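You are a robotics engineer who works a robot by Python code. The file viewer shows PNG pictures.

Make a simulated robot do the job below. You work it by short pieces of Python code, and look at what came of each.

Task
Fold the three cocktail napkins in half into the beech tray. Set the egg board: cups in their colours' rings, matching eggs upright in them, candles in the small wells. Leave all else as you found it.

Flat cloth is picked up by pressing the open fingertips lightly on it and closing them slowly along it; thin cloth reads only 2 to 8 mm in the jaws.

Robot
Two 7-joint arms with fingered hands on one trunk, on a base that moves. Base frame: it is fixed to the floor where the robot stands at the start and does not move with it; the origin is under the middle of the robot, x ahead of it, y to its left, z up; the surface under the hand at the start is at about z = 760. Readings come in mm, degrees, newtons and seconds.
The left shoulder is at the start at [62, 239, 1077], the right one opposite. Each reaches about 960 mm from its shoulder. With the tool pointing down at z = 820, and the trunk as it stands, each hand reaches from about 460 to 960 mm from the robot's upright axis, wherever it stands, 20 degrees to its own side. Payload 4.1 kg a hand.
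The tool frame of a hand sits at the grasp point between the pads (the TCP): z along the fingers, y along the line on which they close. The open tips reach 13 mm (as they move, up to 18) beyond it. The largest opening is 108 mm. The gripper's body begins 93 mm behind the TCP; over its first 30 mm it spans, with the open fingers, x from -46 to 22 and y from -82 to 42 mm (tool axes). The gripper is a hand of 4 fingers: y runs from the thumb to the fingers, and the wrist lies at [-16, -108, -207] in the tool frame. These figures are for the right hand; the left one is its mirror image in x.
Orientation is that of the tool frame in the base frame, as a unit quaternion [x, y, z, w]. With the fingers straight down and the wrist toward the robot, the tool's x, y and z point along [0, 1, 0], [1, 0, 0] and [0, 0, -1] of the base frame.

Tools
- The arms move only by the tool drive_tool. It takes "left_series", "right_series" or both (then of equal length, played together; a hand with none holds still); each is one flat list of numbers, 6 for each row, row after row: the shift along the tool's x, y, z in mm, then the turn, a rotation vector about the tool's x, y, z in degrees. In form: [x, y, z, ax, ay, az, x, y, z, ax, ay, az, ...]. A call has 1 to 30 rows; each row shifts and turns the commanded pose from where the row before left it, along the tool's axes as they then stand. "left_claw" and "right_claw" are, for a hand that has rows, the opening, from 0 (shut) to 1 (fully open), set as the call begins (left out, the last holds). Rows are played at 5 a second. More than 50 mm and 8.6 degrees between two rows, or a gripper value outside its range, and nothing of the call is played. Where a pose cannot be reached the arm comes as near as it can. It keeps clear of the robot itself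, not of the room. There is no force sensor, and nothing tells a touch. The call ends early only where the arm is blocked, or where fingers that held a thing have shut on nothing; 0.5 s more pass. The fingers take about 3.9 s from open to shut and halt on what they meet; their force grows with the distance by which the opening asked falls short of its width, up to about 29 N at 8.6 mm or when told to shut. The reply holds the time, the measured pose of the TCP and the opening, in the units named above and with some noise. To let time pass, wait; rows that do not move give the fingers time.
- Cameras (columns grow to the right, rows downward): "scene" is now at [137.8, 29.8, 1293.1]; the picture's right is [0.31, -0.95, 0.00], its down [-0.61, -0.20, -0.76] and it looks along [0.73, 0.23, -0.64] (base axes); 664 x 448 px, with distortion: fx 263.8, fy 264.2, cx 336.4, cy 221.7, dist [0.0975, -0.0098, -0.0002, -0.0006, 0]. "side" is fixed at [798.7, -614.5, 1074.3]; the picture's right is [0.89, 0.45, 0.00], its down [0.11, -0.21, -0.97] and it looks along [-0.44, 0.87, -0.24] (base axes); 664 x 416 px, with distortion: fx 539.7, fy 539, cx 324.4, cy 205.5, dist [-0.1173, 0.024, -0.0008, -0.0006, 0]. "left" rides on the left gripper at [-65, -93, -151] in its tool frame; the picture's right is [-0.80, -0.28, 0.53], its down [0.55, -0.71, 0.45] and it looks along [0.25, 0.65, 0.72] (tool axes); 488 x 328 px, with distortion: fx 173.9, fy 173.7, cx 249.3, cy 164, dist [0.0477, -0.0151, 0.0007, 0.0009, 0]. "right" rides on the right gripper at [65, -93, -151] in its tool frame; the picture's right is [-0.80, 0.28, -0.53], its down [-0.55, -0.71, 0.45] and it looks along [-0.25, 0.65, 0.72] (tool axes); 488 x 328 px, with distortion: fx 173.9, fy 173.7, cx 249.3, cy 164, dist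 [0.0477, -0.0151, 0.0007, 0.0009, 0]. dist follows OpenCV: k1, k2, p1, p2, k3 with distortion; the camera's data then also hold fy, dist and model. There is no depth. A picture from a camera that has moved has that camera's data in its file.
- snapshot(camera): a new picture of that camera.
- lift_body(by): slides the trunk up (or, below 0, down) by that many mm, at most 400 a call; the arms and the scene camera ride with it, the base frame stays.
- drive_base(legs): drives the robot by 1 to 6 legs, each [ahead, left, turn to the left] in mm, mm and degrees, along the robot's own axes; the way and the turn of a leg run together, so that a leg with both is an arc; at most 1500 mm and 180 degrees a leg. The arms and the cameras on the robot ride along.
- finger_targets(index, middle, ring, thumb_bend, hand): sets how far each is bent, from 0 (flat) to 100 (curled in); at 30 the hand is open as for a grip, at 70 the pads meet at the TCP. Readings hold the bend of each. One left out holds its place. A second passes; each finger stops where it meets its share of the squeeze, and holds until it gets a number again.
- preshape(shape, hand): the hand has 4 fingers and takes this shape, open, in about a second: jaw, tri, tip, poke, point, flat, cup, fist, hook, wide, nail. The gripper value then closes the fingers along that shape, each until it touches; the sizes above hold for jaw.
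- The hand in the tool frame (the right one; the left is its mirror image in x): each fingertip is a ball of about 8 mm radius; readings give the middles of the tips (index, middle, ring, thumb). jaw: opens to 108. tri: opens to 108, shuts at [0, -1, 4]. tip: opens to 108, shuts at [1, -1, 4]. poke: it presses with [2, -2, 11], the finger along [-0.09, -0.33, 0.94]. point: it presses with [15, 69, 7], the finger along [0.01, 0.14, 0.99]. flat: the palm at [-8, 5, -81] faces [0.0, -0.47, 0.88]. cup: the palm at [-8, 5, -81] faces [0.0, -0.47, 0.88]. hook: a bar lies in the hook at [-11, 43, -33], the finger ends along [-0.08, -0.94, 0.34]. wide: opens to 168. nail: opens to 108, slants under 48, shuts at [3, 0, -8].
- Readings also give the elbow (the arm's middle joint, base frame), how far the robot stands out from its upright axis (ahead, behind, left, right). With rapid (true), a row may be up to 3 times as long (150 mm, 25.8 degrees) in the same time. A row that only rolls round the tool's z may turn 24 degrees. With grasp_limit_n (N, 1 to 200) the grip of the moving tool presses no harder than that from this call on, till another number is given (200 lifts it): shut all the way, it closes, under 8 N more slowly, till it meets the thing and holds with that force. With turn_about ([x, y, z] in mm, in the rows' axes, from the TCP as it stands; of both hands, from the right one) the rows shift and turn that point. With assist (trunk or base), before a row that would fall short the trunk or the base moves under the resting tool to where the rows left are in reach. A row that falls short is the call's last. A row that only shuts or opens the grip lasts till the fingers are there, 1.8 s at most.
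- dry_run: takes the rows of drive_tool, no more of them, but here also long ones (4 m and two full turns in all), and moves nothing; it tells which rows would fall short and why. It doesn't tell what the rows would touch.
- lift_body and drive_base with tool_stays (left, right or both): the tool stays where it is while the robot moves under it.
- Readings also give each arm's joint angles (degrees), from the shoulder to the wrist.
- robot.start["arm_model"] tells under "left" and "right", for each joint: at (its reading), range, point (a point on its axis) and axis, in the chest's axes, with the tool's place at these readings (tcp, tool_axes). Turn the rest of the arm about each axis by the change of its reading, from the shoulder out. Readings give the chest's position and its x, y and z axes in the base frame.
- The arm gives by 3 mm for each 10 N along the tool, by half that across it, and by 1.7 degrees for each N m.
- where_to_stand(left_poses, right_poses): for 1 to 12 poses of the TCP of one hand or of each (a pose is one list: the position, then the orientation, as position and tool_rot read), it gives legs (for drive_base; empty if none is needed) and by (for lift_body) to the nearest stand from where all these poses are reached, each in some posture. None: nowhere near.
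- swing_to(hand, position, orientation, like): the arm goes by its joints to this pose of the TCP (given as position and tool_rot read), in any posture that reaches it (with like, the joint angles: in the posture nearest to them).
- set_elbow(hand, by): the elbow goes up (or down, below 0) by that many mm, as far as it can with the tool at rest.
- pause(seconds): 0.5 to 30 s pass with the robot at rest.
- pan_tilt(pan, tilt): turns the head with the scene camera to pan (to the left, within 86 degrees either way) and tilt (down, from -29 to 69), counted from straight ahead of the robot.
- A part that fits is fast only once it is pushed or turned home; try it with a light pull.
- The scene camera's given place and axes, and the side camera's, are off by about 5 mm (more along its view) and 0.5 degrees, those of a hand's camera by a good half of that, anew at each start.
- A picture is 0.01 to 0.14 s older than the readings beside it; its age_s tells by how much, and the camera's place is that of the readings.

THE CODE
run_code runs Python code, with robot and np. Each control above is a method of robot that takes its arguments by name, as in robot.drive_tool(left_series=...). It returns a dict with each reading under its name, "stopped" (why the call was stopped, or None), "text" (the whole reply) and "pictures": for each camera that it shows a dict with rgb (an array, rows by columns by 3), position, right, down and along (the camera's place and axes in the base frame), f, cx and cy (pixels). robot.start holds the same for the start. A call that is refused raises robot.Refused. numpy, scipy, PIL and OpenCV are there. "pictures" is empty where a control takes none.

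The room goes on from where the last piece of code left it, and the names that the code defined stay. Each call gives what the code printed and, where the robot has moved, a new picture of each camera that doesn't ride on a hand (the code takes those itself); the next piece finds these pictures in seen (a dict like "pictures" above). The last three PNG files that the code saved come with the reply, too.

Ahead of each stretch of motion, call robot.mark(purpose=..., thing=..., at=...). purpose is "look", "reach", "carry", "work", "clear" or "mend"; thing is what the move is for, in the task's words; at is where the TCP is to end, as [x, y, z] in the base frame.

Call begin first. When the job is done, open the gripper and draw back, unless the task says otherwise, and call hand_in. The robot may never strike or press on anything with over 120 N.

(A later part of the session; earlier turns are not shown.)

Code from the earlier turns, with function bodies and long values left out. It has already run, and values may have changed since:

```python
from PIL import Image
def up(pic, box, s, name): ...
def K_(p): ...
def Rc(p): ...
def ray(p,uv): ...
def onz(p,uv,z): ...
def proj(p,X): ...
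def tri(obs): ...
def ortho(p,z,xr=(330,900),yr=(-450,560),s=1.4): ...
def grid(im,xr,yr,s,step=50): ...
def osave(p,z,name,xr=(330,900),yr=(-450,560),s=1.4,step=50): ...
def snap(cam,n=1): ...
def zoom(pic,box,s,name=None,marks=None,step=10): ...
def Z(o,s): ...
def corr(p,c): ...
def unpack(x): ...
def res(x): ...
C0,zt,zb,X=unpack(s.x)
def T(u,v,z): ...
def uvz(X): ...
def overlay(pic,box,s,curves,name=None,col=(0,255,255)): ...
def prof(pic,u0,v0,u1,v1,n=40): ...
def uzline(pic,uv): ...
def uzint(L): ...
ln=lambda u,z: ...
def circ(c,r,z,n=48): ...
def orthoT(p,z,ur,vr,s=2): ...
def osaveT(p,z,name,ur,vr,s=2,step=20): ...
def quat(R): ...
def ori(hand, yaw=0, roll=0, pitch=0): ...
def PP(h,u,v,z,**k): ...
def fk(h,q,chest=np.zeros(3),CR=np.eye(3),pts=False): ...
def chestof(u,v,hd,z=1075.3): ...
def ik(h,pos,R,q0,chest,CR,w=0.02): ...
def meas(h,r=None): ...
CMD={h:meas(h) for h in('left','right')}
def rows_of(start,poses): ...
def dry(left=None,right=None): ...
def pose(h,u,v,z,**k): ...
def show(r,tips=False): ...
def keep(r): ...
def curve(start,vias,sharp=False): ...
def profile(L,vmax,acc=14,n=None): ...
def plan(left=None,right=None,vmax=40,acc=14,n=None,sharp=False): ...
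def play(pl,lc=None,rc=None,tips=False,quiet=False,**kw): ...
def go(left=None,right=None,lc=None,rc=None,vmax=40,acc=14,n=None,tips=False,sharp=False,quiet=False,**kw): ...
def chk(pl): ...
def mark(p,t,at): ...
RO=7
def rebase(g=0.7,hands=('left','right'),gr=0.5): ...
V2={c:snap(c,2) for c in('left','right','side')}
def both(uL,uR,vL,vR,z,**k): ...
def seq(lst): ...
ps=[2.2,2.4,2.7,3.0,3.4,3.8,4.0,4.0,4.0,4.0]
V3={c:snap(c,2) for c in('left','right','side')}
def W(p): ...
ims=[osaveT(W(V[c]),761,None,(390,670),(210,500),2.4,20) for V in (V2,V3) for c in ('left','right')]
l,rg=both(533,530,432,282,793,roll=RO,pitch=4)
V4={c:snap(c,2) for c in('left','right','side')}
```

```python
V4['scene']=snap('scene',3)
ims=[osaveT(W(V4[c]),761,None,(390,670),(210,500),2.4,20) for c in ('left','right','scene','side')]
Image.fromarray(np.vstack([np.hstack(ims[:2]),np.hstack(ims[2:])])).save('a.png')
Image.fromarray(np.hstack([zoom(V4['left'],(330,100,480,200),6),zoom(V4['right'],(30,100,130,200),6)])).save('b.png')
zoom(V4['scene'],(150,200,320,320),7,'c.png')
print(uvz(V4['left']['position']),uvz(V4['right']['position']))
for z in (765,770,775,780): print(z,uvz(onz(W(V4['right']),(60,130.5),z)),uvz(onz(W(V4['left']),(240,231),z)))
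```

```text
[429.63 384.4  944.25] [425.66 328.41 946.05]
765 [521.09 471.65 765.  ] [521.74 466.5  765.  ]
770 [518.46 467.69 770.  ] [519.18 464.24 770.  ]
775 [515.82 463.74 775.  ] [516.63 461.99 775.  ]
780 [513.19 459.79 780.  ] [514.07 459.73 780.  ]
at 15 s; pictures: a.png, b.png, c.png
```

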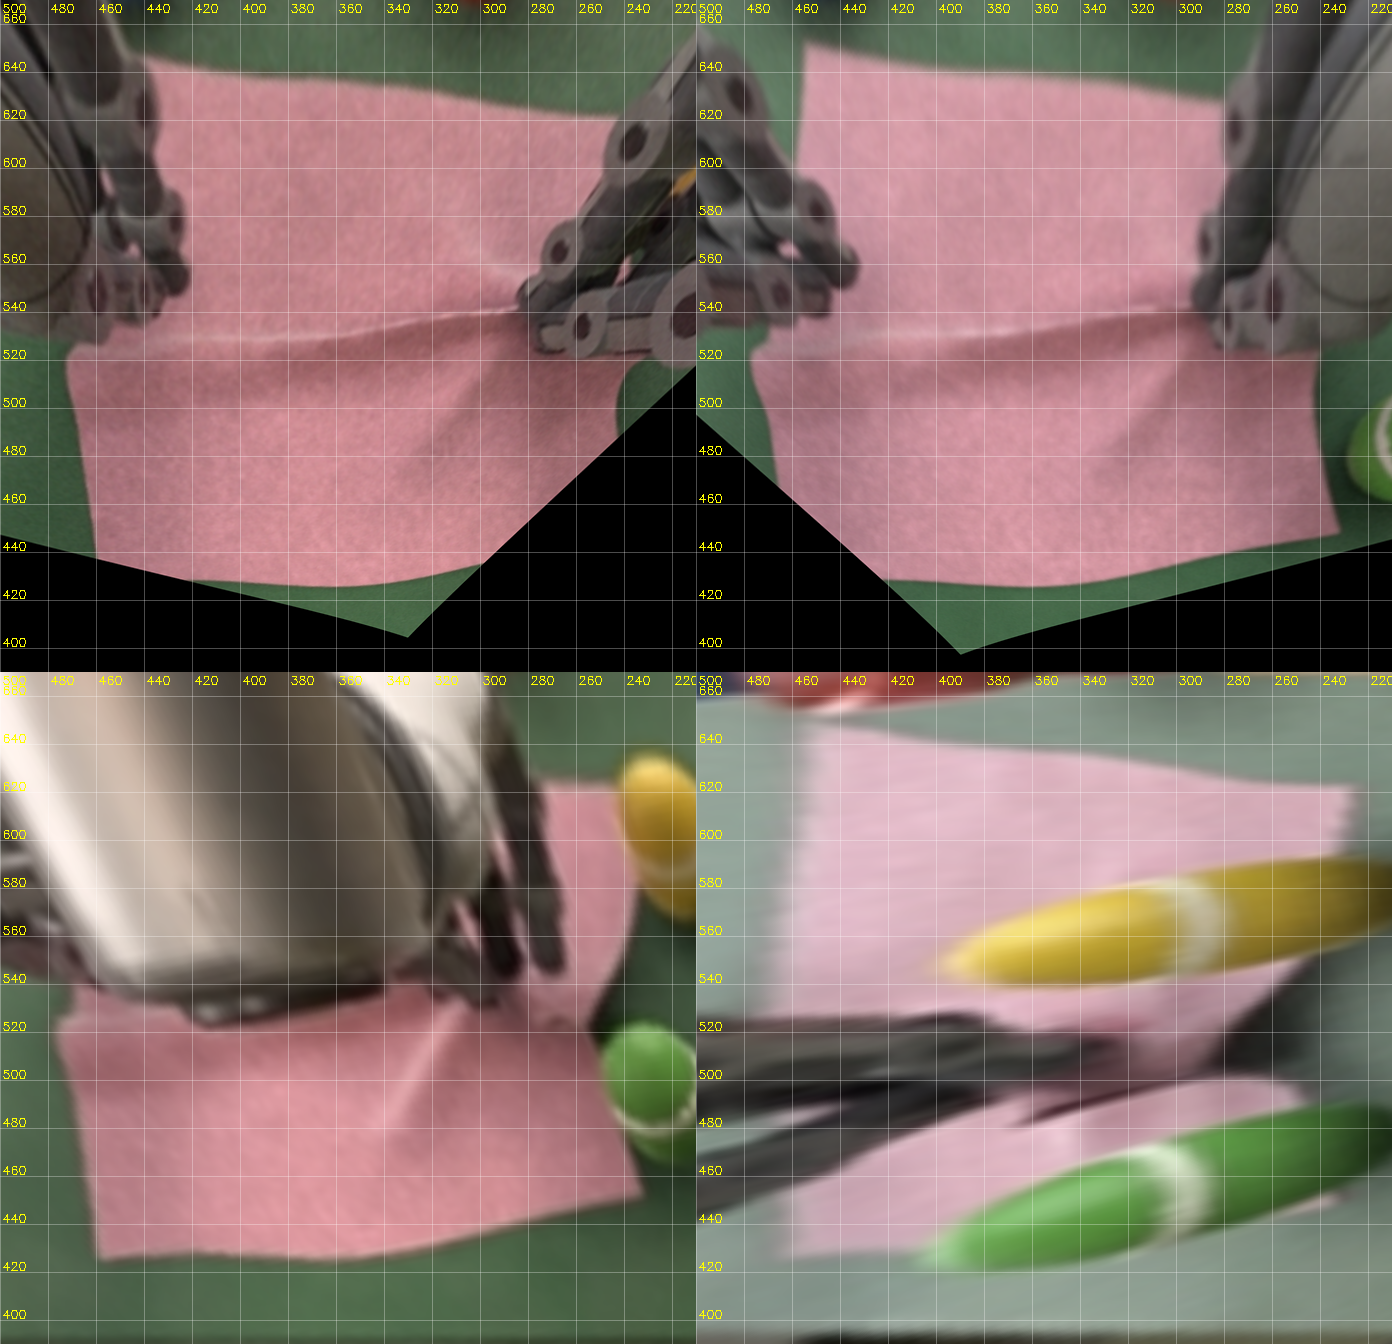

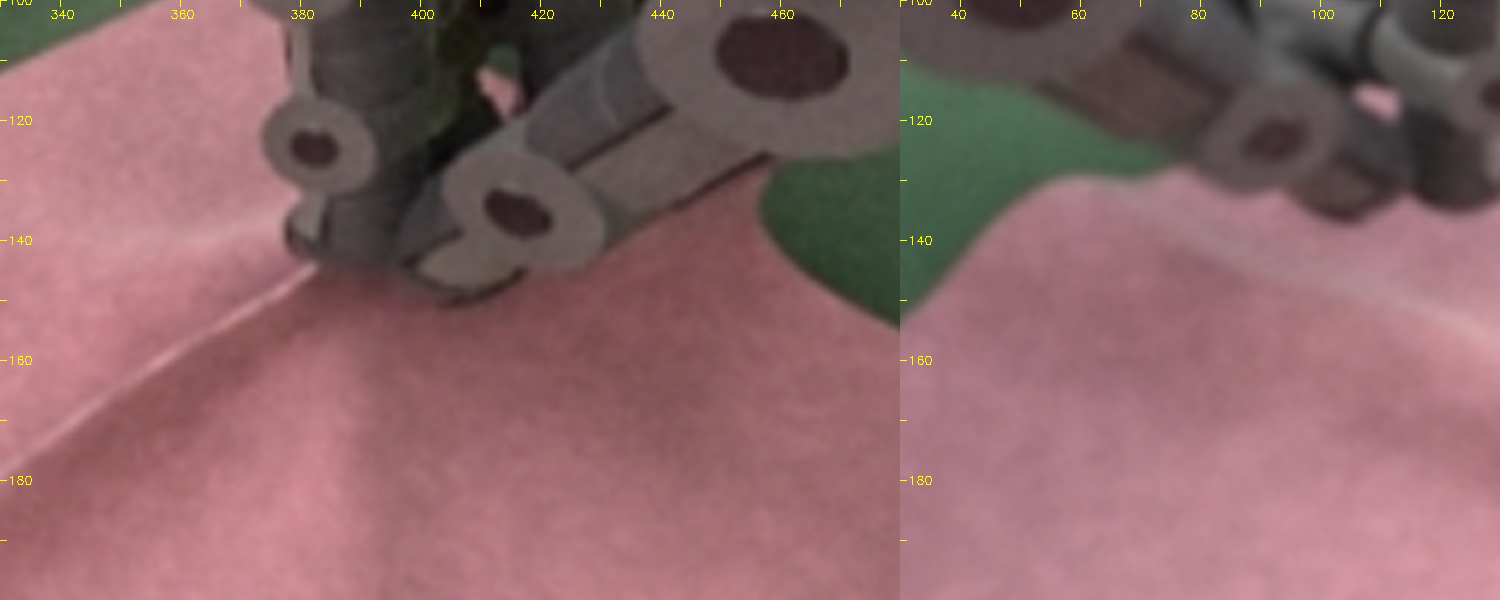

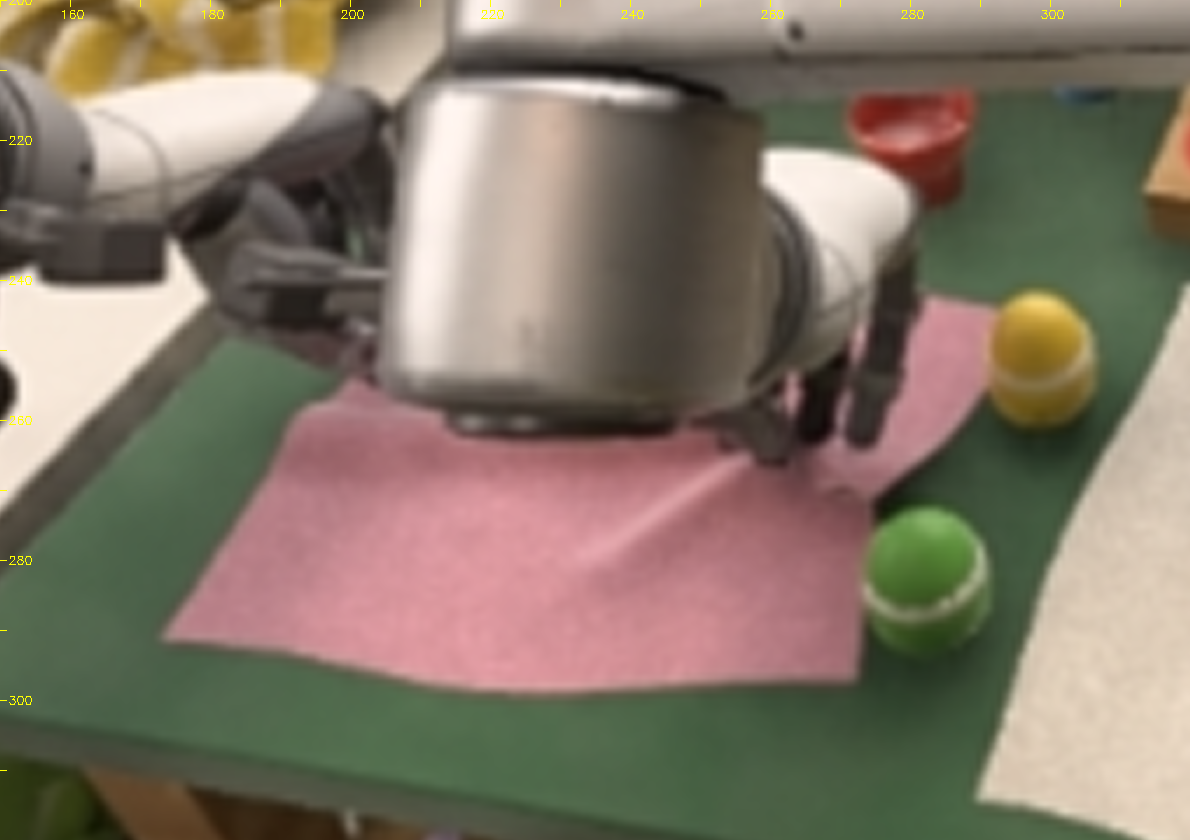

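```python
mark('mend','pink cocktail napkin',T(537,441,772))
pl=plan([pose('left',537,441,792,roll=0.5,pitch=1)],[pose('right',530,281,777,roll=RO,pitch=2)],n=4)
print(robot.dry_run(left_series=rows_of(CMD['left'],pl['left']),right_series=rows_of(CMD['right'],pl['right']))['text'][:200])
play(pl,lc=0.8,quiet=True)
pl=plan([pose('left',537,441,771.6,roll=0.5,pitch=1)],[pose('right',533,280,774.5,roll=RO,pitch=2)],n=12,acc=3,vmax=6)
# hold the left high until its fingers are open
pl['left']=[CMD['left']]*6+plan([pose('left',537,441,771.6,roll=0.5,pitch=1)],n=6,acc=3,vmax=6)['left']
r=play(pl,lc=0.8,rc=0.38,tips=True)
def look(cams=('left','right'),n=2): return {c:snap(c,n) for c in cams}
def edges(Vs,ur=(390,670),vr=(210,500),z=761,cams=('left','right'),name='a.png',s=2.4):
    Image.fromarray(np.hstack([osaveT(W(Vs[c]),z,None,ur,vr,s,20) for c in cams])).save(name)
V5=look(('left','right','side'));edges(V5)
Image.fromarray(np.hstack([zoom(V5[c],(0,0,488,328),1.6,step=0) for c in('left','right')])).save('b.png');zoom(V5['side'],(320,150,520,280),6,'c.png');
```

```text
every row is in reach
left fingertips at the last pose, as now bent (base frame): [[493.0, 486.0, 787.0], [490.0, 504.0, 788.0], [490.0, 522.0, 792.0], [481.0, 492.0, 790.0]]
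right fingertips at the l
left uvz [536.98 440.48 772.3 ] err [-0.02 -0.52  0.7 ] rot [-0.04 -0.11 -0.  ] w 87.2 bend [38.0, 38.0, 38.0, 37.0] elbow [109. 585. 928.] q [-12.  67.   2. 129.  43. -66.  42.]
   tips [[-9.5, 51.5, 4.2], [9.1, 50.0, 3.9], [27.9, 51.1, 1.1], [6.1, -50.4, 2.9]] 
   -> [[588.6, 430.9, 769.2], [587.1, 449.5, 769.3], [588.1, 468.4, 771.9], [486.7, 446.6, 768.4]]
right uvz [532.4  280.18 776.5 ] err [-0.6   0.18  2.  ] rot [0.05 0.16 0.06] w 40.8 bend [55.0, 55.0, 55.0, 55.0] elbow [ 415.  -79. 1086.] q [  98.   -8.  -84.   67. -126.   73.  -80.]
   tips [[9.5, 28.3, 4.0], [-10.1, 28.4, 5.7], [-28.2, 29.0, 0.3], [-1.8, -29.7, 2.7]] 
   -> [[560.8, 290.0, 774.6], [561.0, 270.8, 770.5], [561.4, 252.1, 773.7], [502.8, 278.8, 772.7]]
t 20.0 base [-1.4, 0.4, 0.4] chest [3.2, 3.4, 1074.9]
at 20 s; pictures: scene, side, a.png, b.png, c.png
```

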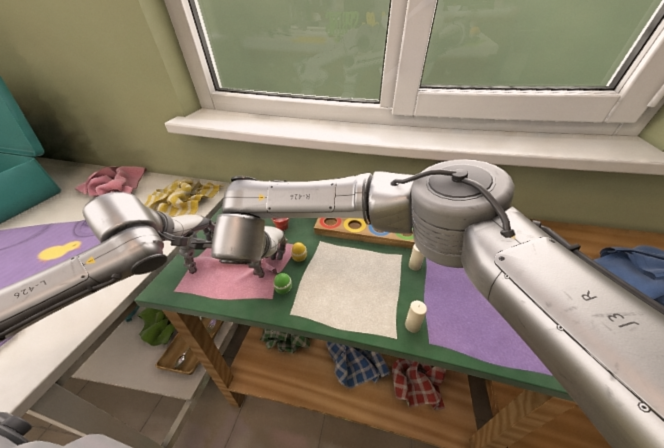

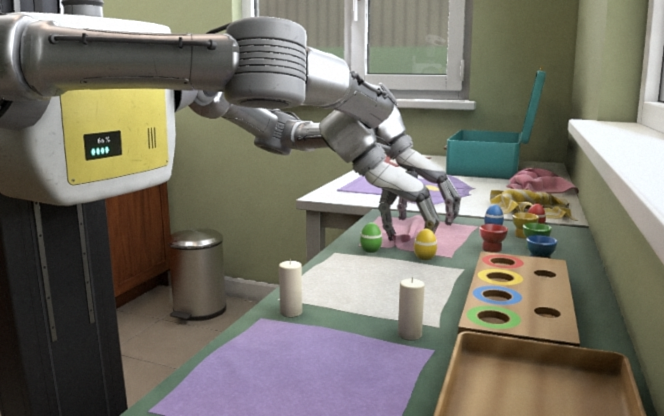

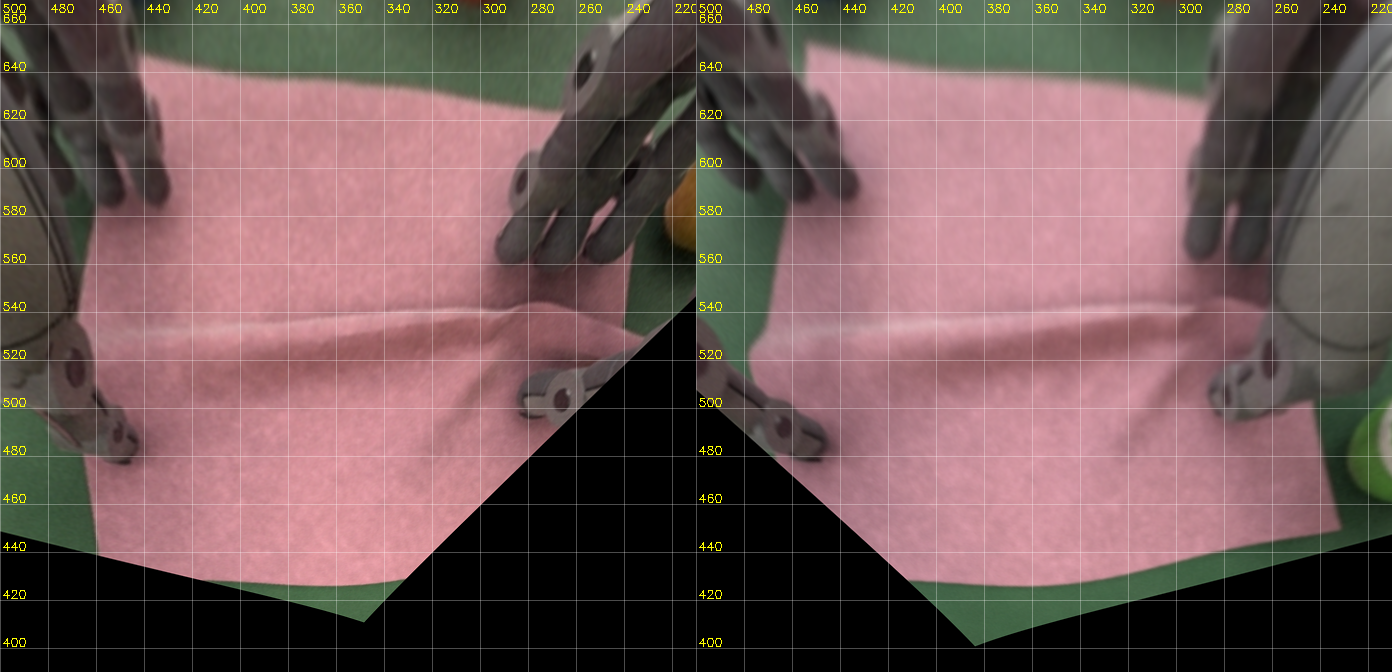

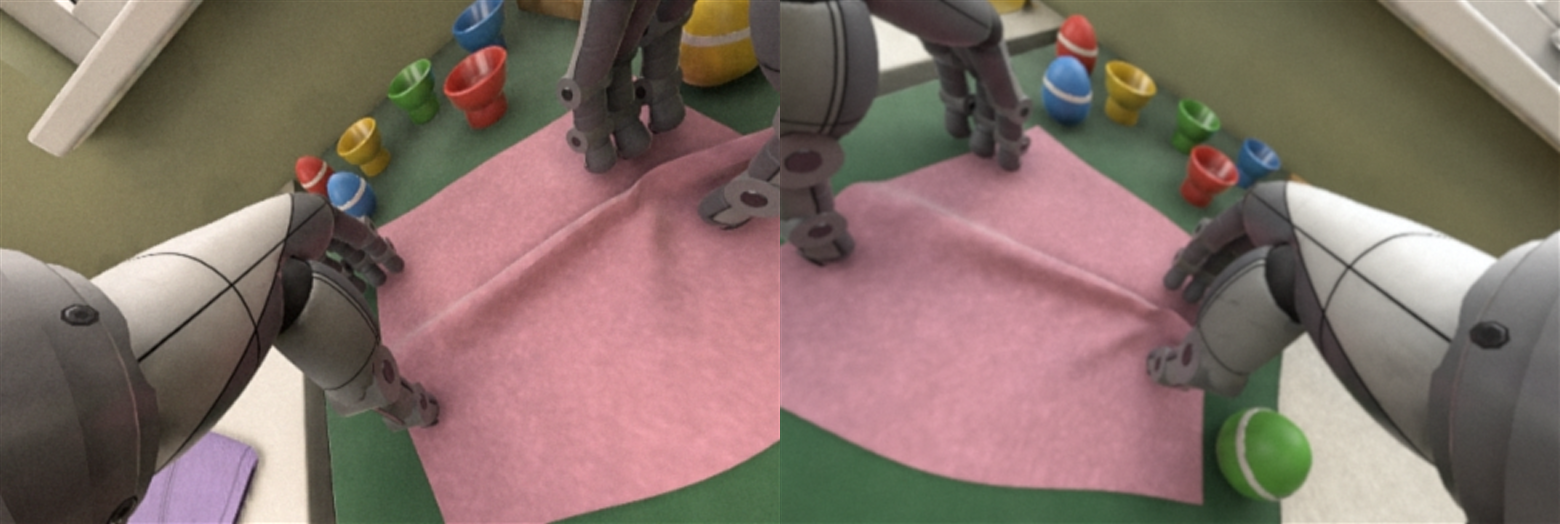

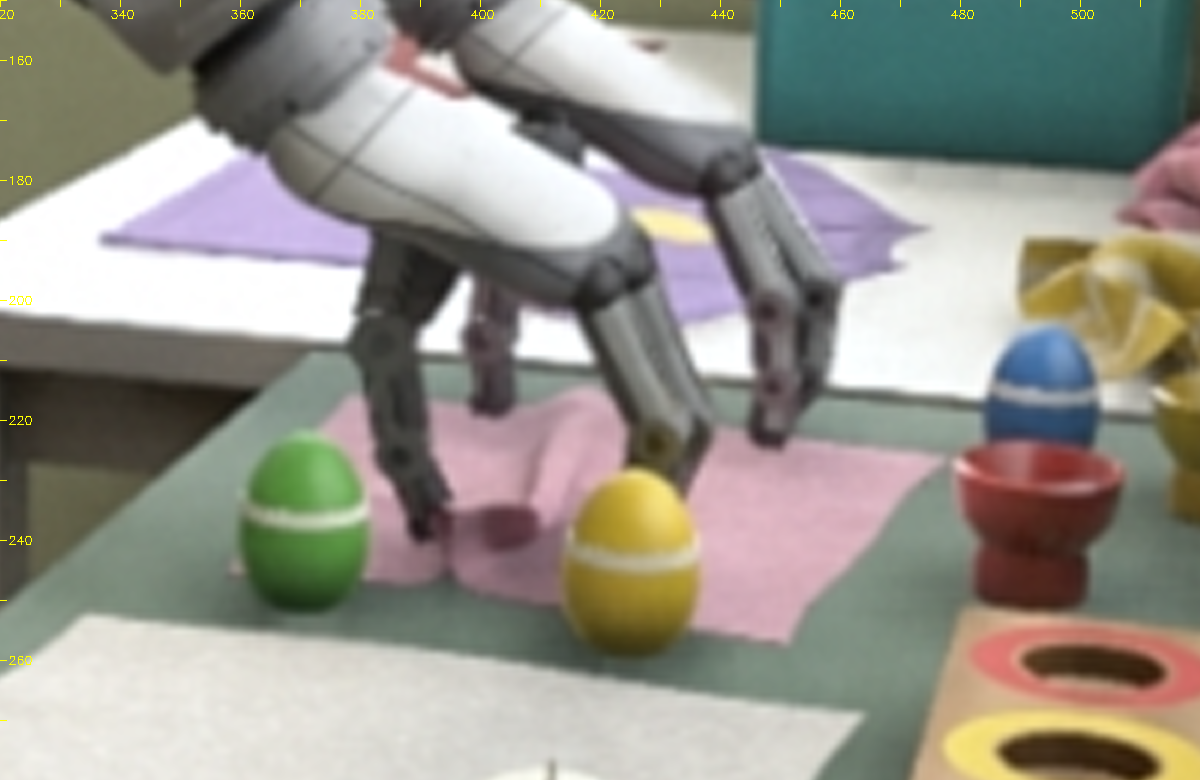

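```python
mark('mend','pink cocktail napkin',T(537,441,771))
r=play({'left':[pose('left',537,441,771.0,roll=0.5,pitch=p) for p in np.linspace(0.7,1.3,10)]},lc=0.28,tips=True)
V6=look(('left','right','side'));edges(V6)
Image.fromarray(np.hstack([zoom(V6[c],(0,0,488,328),1.6,step=0) for c in('left','right')])).save('b.png');zoom(V6['side'],(320,150,520,280),6,'c.png');
```

```text
STOPPED stopped in row 8 (left hand): the held thing left the tool; the commanded pose is now the measured one
time: 21.8
left_position: [488.0, 493.9, 772.1]
left_tool_rot: [0.669, 0.743, 0.004, 0.009]
left_gripper_width: 23.6
left_shape: jaw
left_bend: [65.0, 63.0, 60.0, 61.0]
left_fingertips: [[-8.1, 15.9, 3.3], [9.9, 17.8, 3.4], [27.2, 21.3, 0.4], [0.6, -16.4, 1.9]]
left_joint angles: [-11.5, 67.3, 2.2, 129.1, 43.0, -66.4, 41.6]
left_elbow: [48.0, 593.0, 928.0]
right_position: [500.3, 333.9, 776.5]
right_tool_rot: [0.668, 0.741, 0.053, -0.035]
right_gripper_width: 40.8
right_shape: jaw
right_bend: [55.0, 55.0, 55.0, 55.0]
right_fingertips: [[9.5, 28.3, 4.0], [-10.1, 28.4, 5.7], [-28.2, 29.0, 0.3], [-1.8, -29.7, 2.7]]
right_joint angles: [97.5, -8.1, -84.0, 66.9, -126.3, 73.2, -80.2]
right_elbow: [421.0, -35.0, 1086.0]
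left joints allow a turn about the tool's z of: [220.0, -20.0]
trunk travel left (down, up): [-582.0, 358.0]
robot x, y, heading: [-1.4, 0.4, 0.4]
stands out: [570.0, 290.0, 680.0, 320.0]
chest position: [3.1, 3.3, 1074.8]
chest axes: [[1.0, -0.0001, -0.0028], [0.0001, 1.0, -0.003], [0.0028, 0.003, 1.0]]
head pan, tilt: [17.8, 39.9]
stopped in row 8 (left hand): the held thing left the tool; the commanded pose is now the measured one
left uvz [536.95 440.18 772.1 ] err [-0.05 -0.82  1.1 ] rot [ 0.04  0.27 -0.01] w 23.6 bend [65.0, 63.0, 60.0, 61.0] elbow [110. 585. 928.] q [-12.  67.   2. 129.  43. -66.  42.]
   tips [[-8.1, 15.9, 3.3], [9.9, 17.8, 3.4], [27.2, 21.3, 0.4], [0.6, -16.4, 1.9]] 
   -> [[552.9, 432.1, 769.2], [554.8, 450.1, 768.9], [558.3, 467.4, 771.9], [520.6, 440.8, 769.9]]
right uvz [532.46 279.78 776.5 ] err [-0.54 -0.22  2.  ] rot [0.05 0.16 0.06] w 40.8 bend [55.0, 55.0, 55.0, 55.0] elbow [ 415.  -79. 1086.] q [  98.   -8.  -84.   67. -126.   73.  -80.]
   tips [[9.5, 28.3, 4.0], [-10.1, 28.4, 5.7], [-28.2, 29.0, 0.3], [-1.8, -29.7, 2.7]] 
   -> [[560.9, 289.6, 774.6], [561.0, 270.4, 770.5], [561.5, 251.7, 773.7], [502.9, 278.4, 772.7]]
t 21.8 base [-1.4, 0.4, 0.4] chest [3.1, 3.3, 1074.8]
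at 22 s; pictures: scene, side, a.png, b.png, c.png
```

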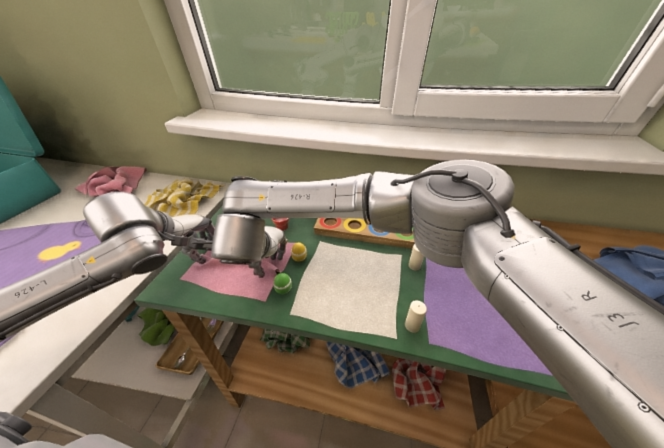

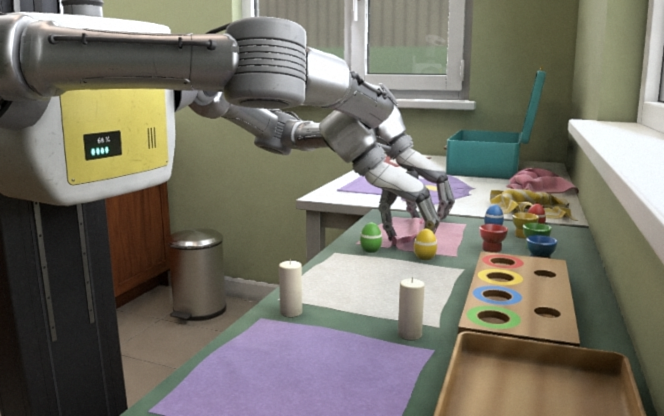

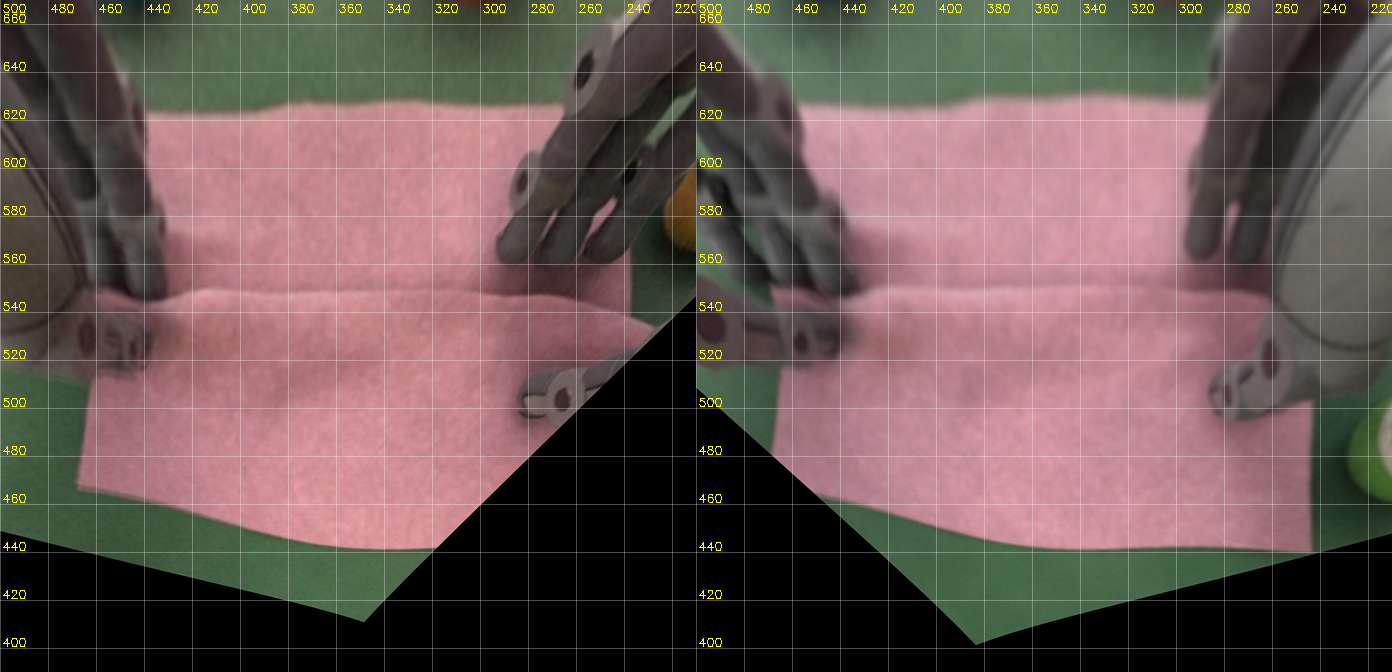

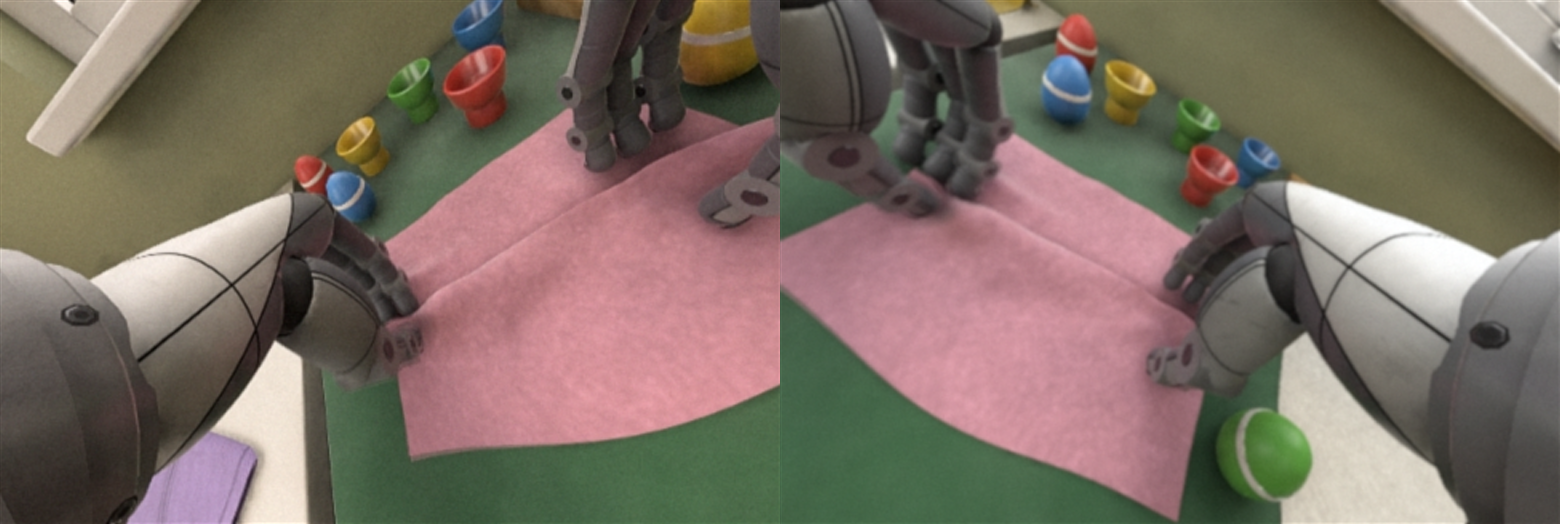

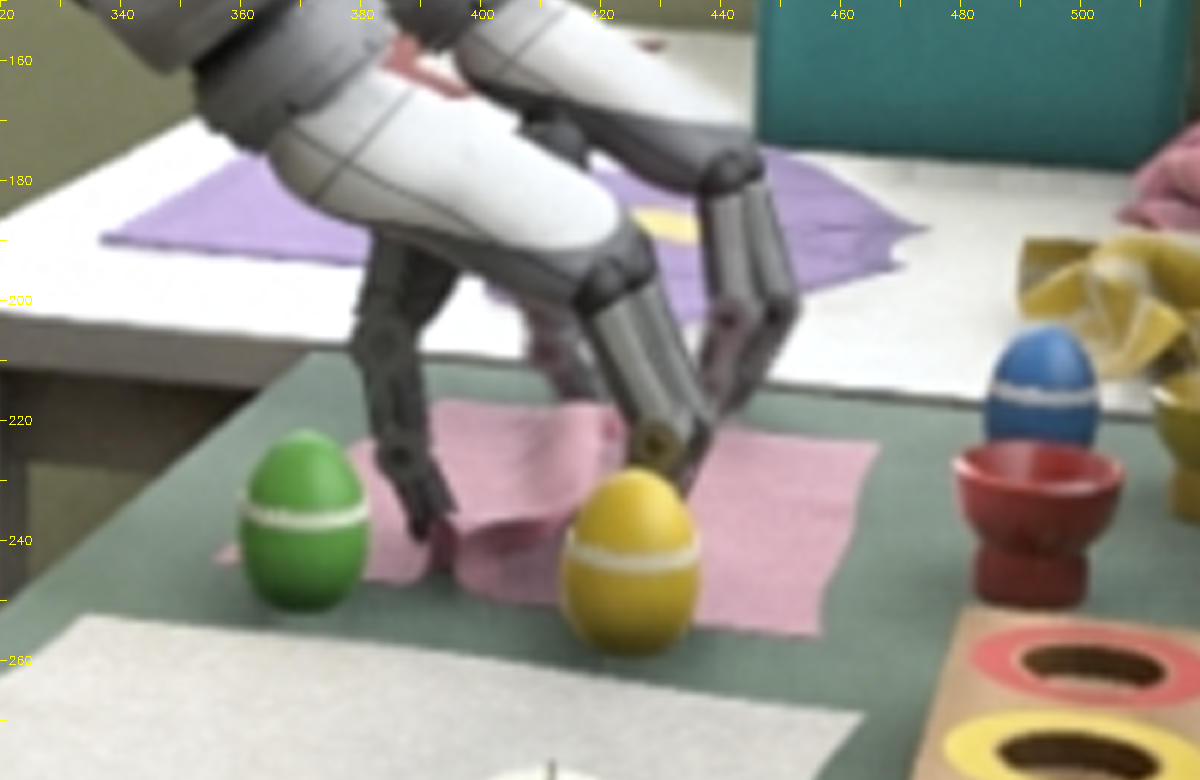

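```python
V7=look(('left','right','side'),3);edges(V7)
Image.fromarray(np.hstack([zoom(V7['left'],(220,160,320,250),7),zoom(V7['right'],(40,80,160,170),7)])).save('b.png');zoom(V7['side'],(360,190,470,270),12,'c.png');
print(V7['left']['position'],V6['left']['position'],V7['right']['position'],V6['right']['position'])
```

```text
[399.5 420.6 922.5] [399.1 420.8 921.2] [397.4 370.4 931.2] [397.55 370.6  931.15]
at 23 s; pictures: a.png, b.png, c.png
```

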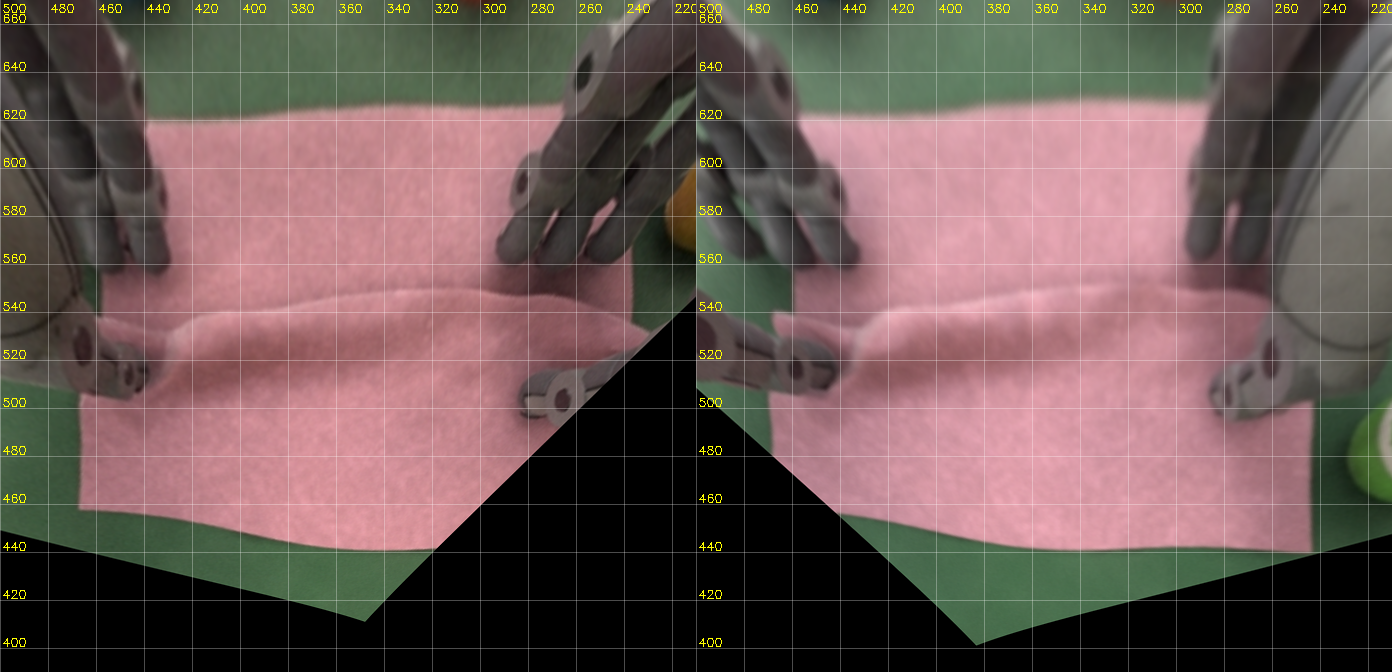

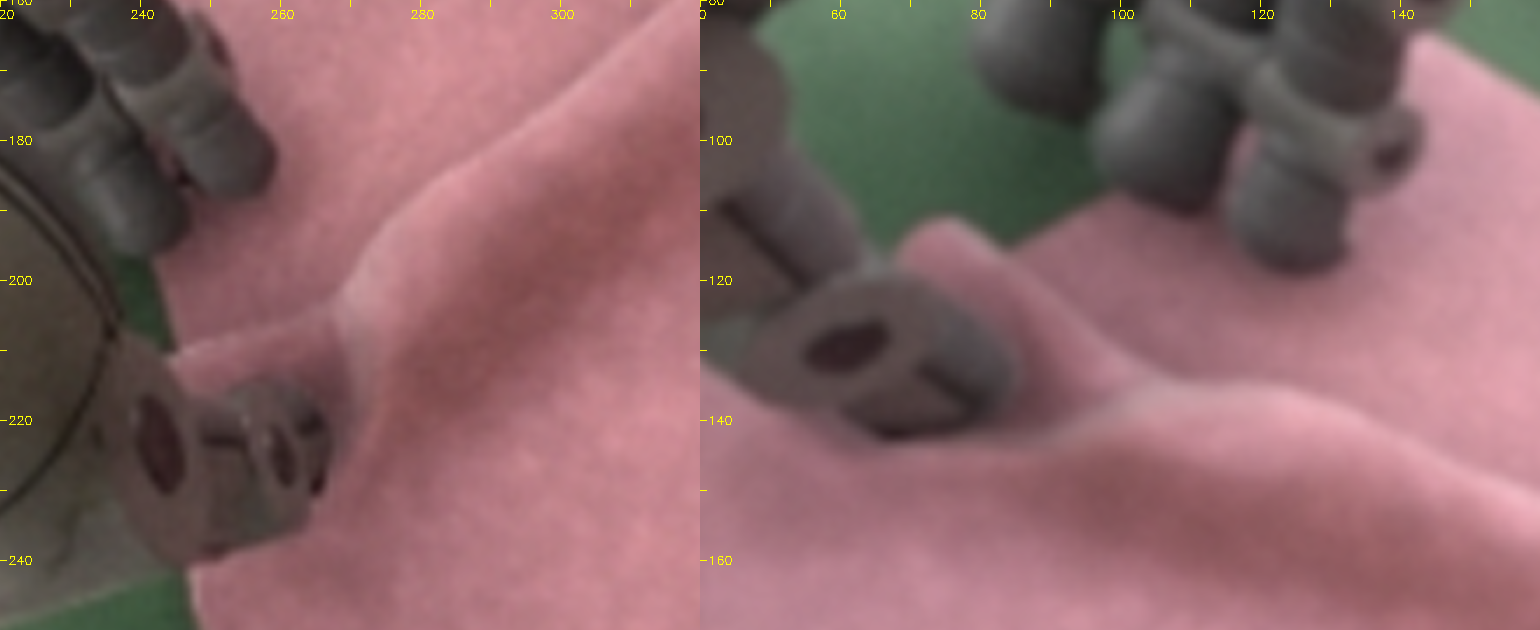

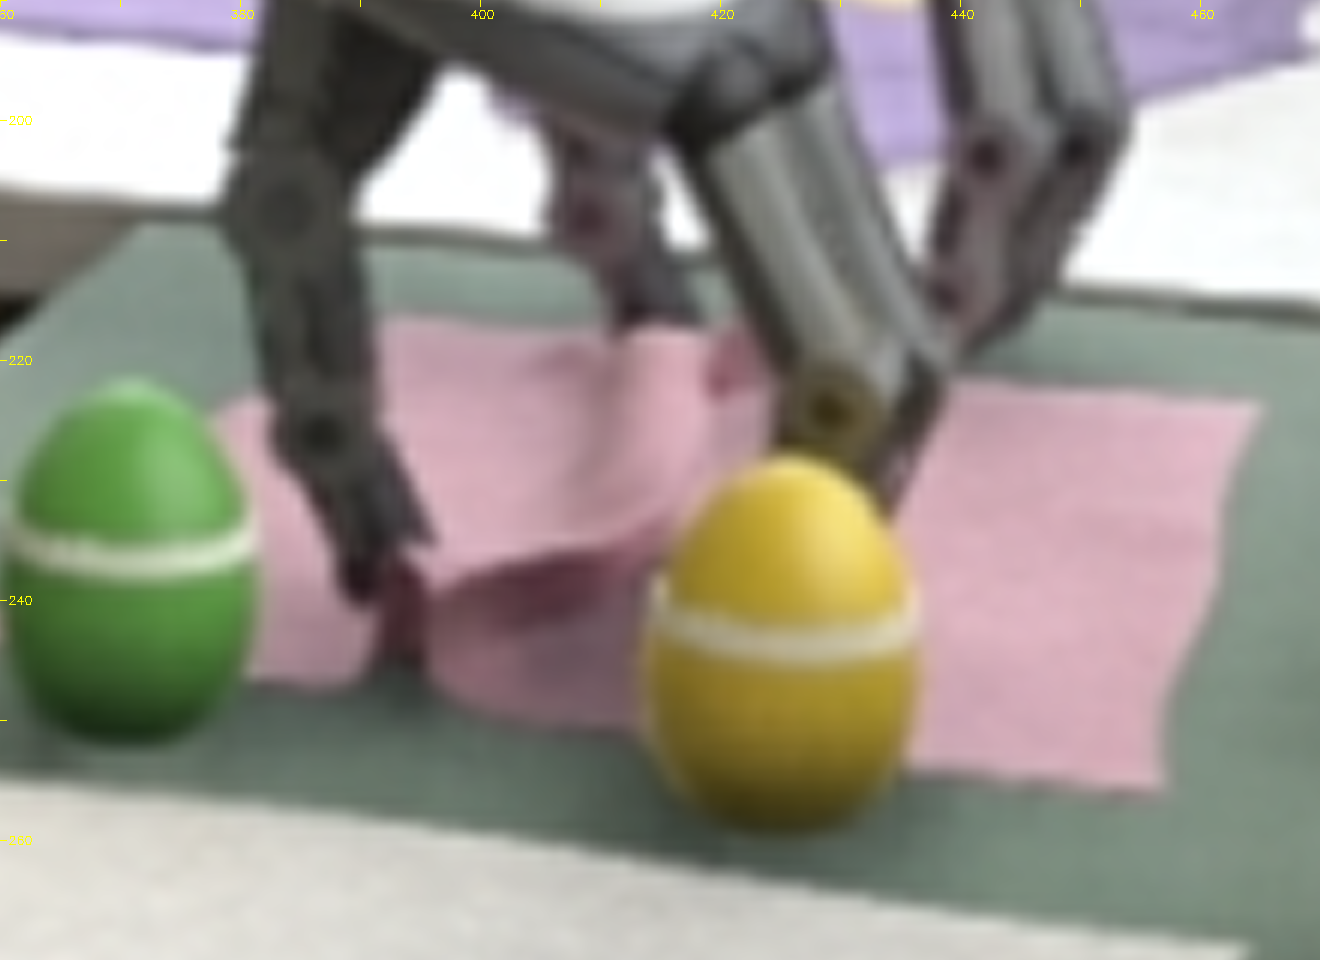

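```python
CMD['left']=meas('left')
mark('mend','pink cocktail napkin',T(537,441,771))
r=play({'left':[pose('left',537,440.5,771.3,roll=1,pitch=0.2)]*2,'right':[pose('right',532,280,770.8,roll=5.5,pitch=1.3)]*2},tips=True)
```

```text
left uvz [537.48 440.43 773.2 ] err [ 0.48 -0.07  1.9 ] rot [ 0.02  0.09 -0.  ] w 30.4 bend [59.0, 59.0, 59.0, 59.0] elbow [114. 587. 930.] q [-11.  68.   3. 129.  45. -67.  42.]
   tips [[-8.3, 23.0, 4.1], [10.2, 22.6, 4.1], [26.8, 24.0, 0.1], [1.8, -24.8, 3.8]] 
   -> [[560.5, 432.1, 769.3], [560.1, 450.6, 769.0], [561.5, 467.2, 772.7], [512.7, 442.2, 769.3]]
right uvz [531.36 279.79 773.6 ] err [-0.64 -0.21  2.8 ] rot [-0.03  0.2  -0.08] w 41.6 bend [55.0, 55.0, 55.0, 55.0] elbow [ 413.  -76. 1079.] q [  97.   -9.  -83.   65. -126.   75.  -83.]
   tips [[9.5, 28.3, 4.0], [-8.9, 27.6, 4.5], [-28.2, 29.0, 0.3], [-1.8, -29.7, 2.7]] 
   -> [[559.7, 289.5, 771.1], [559.0, 271.3, 768.8], [560.3, 251.6, 771.2], [501.7, 278.4, 770.2]]
t 23.5 base [-1.4, 0.4, 0.4] chest [2.7, 2.8, 1071.2]
at 24 s; pictures: scene, side
```

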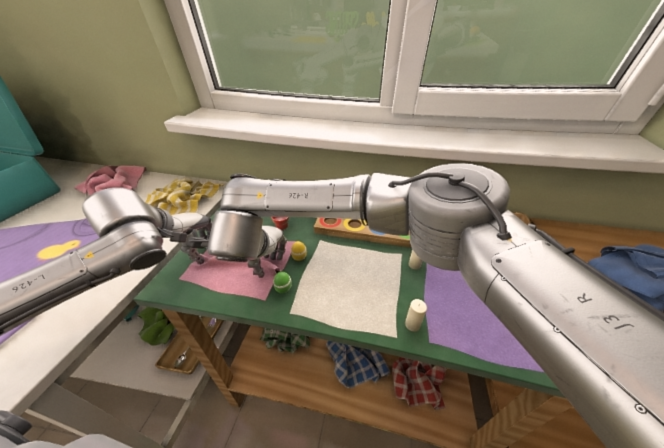

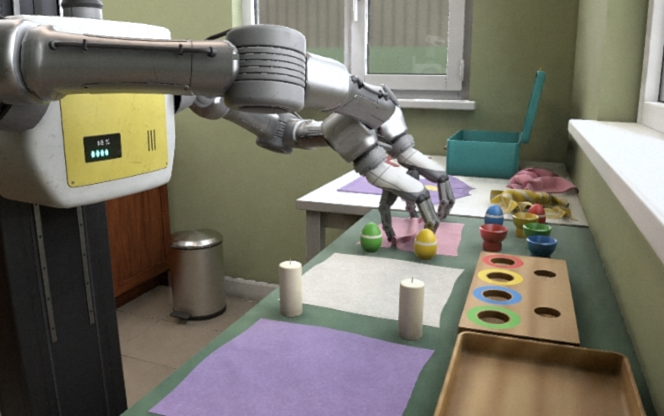

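```python
n=13
r=play({'left':[pose('left',537-2*t,440.5-2*t,771.2,roll=1,pitch=0.2+0.5*t) for t in np.linspace(0,1,n)],'right':[pose('right',532-2*t,280+2*t,770.8,roll=5.5,pitch=2.2-1.0*t) for t in np.linspace(0,1,n)]},lc=0.93,rc=0.86,tips=True)
def view3(Vs,sb=(320,150,520,280),ss=6,**k):
    edges(Vs,**k)
    Image.fromarray(np.hstack([zoom(Vs[c],(0,0,488,328),1.6,step=0) for c in('left','right')])).save('b.png');zoom(Vs['side'],sb,ss,'c.png')
V8=look(('left','right','side'));view3(V8)
```

```text
left uvz [535.28 438.65 772.1 ] err [0.28 0.15 0.9 ] rot [-0.02 -0.22  0.16] w 99.2 bend [33.0, 33.0, 33.0, 34.0] elbow [109. 586. 926.] q [-12.  68.   3. 130.  44. -67.  42.]
   tips [[-7.9, 58.5, 3.2], [9.5, 56.8, 3.7], [27.3, 57.9, -0.7], [6.4, -56.7, 1.7]] 
   -> [[593.8, 430.9, 770.0], [592.1, 448.3, 769.1], [593.1, 466.1, 773.2], [478.6, 444.9, 769.4]]
right uvz [528.61 282.39 773.3 ] err [-1.39  0.39  2.5 ] rot [-0.28  0.2  -0.01] w 90.8 bend [36.0, 35.0, 36.0, 37.0] elbow [ 412.  -72. 1079.] q [  97.   -9.  -83.   65. -126.   75.  -83.]
   tips [[9.2, 53.7, 4.4], [-9.6, 54.3, 4.7], [-27.8, 55.4, 0.8], [-5.8, -54.1, 2.1]] 
   -> [[582.4, 291.8, 770.7], [583.0, 273.1, 768.7], [584.0, 254.7, 770.9], [474.6, 276.9, 769.7]]
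t 26.6 base [-1.4, 0.4, 0.4] chest [3.0, 3.3, 1071.1]
at 27 s; pictures: scene, side, a.png, b.png, c.png
```

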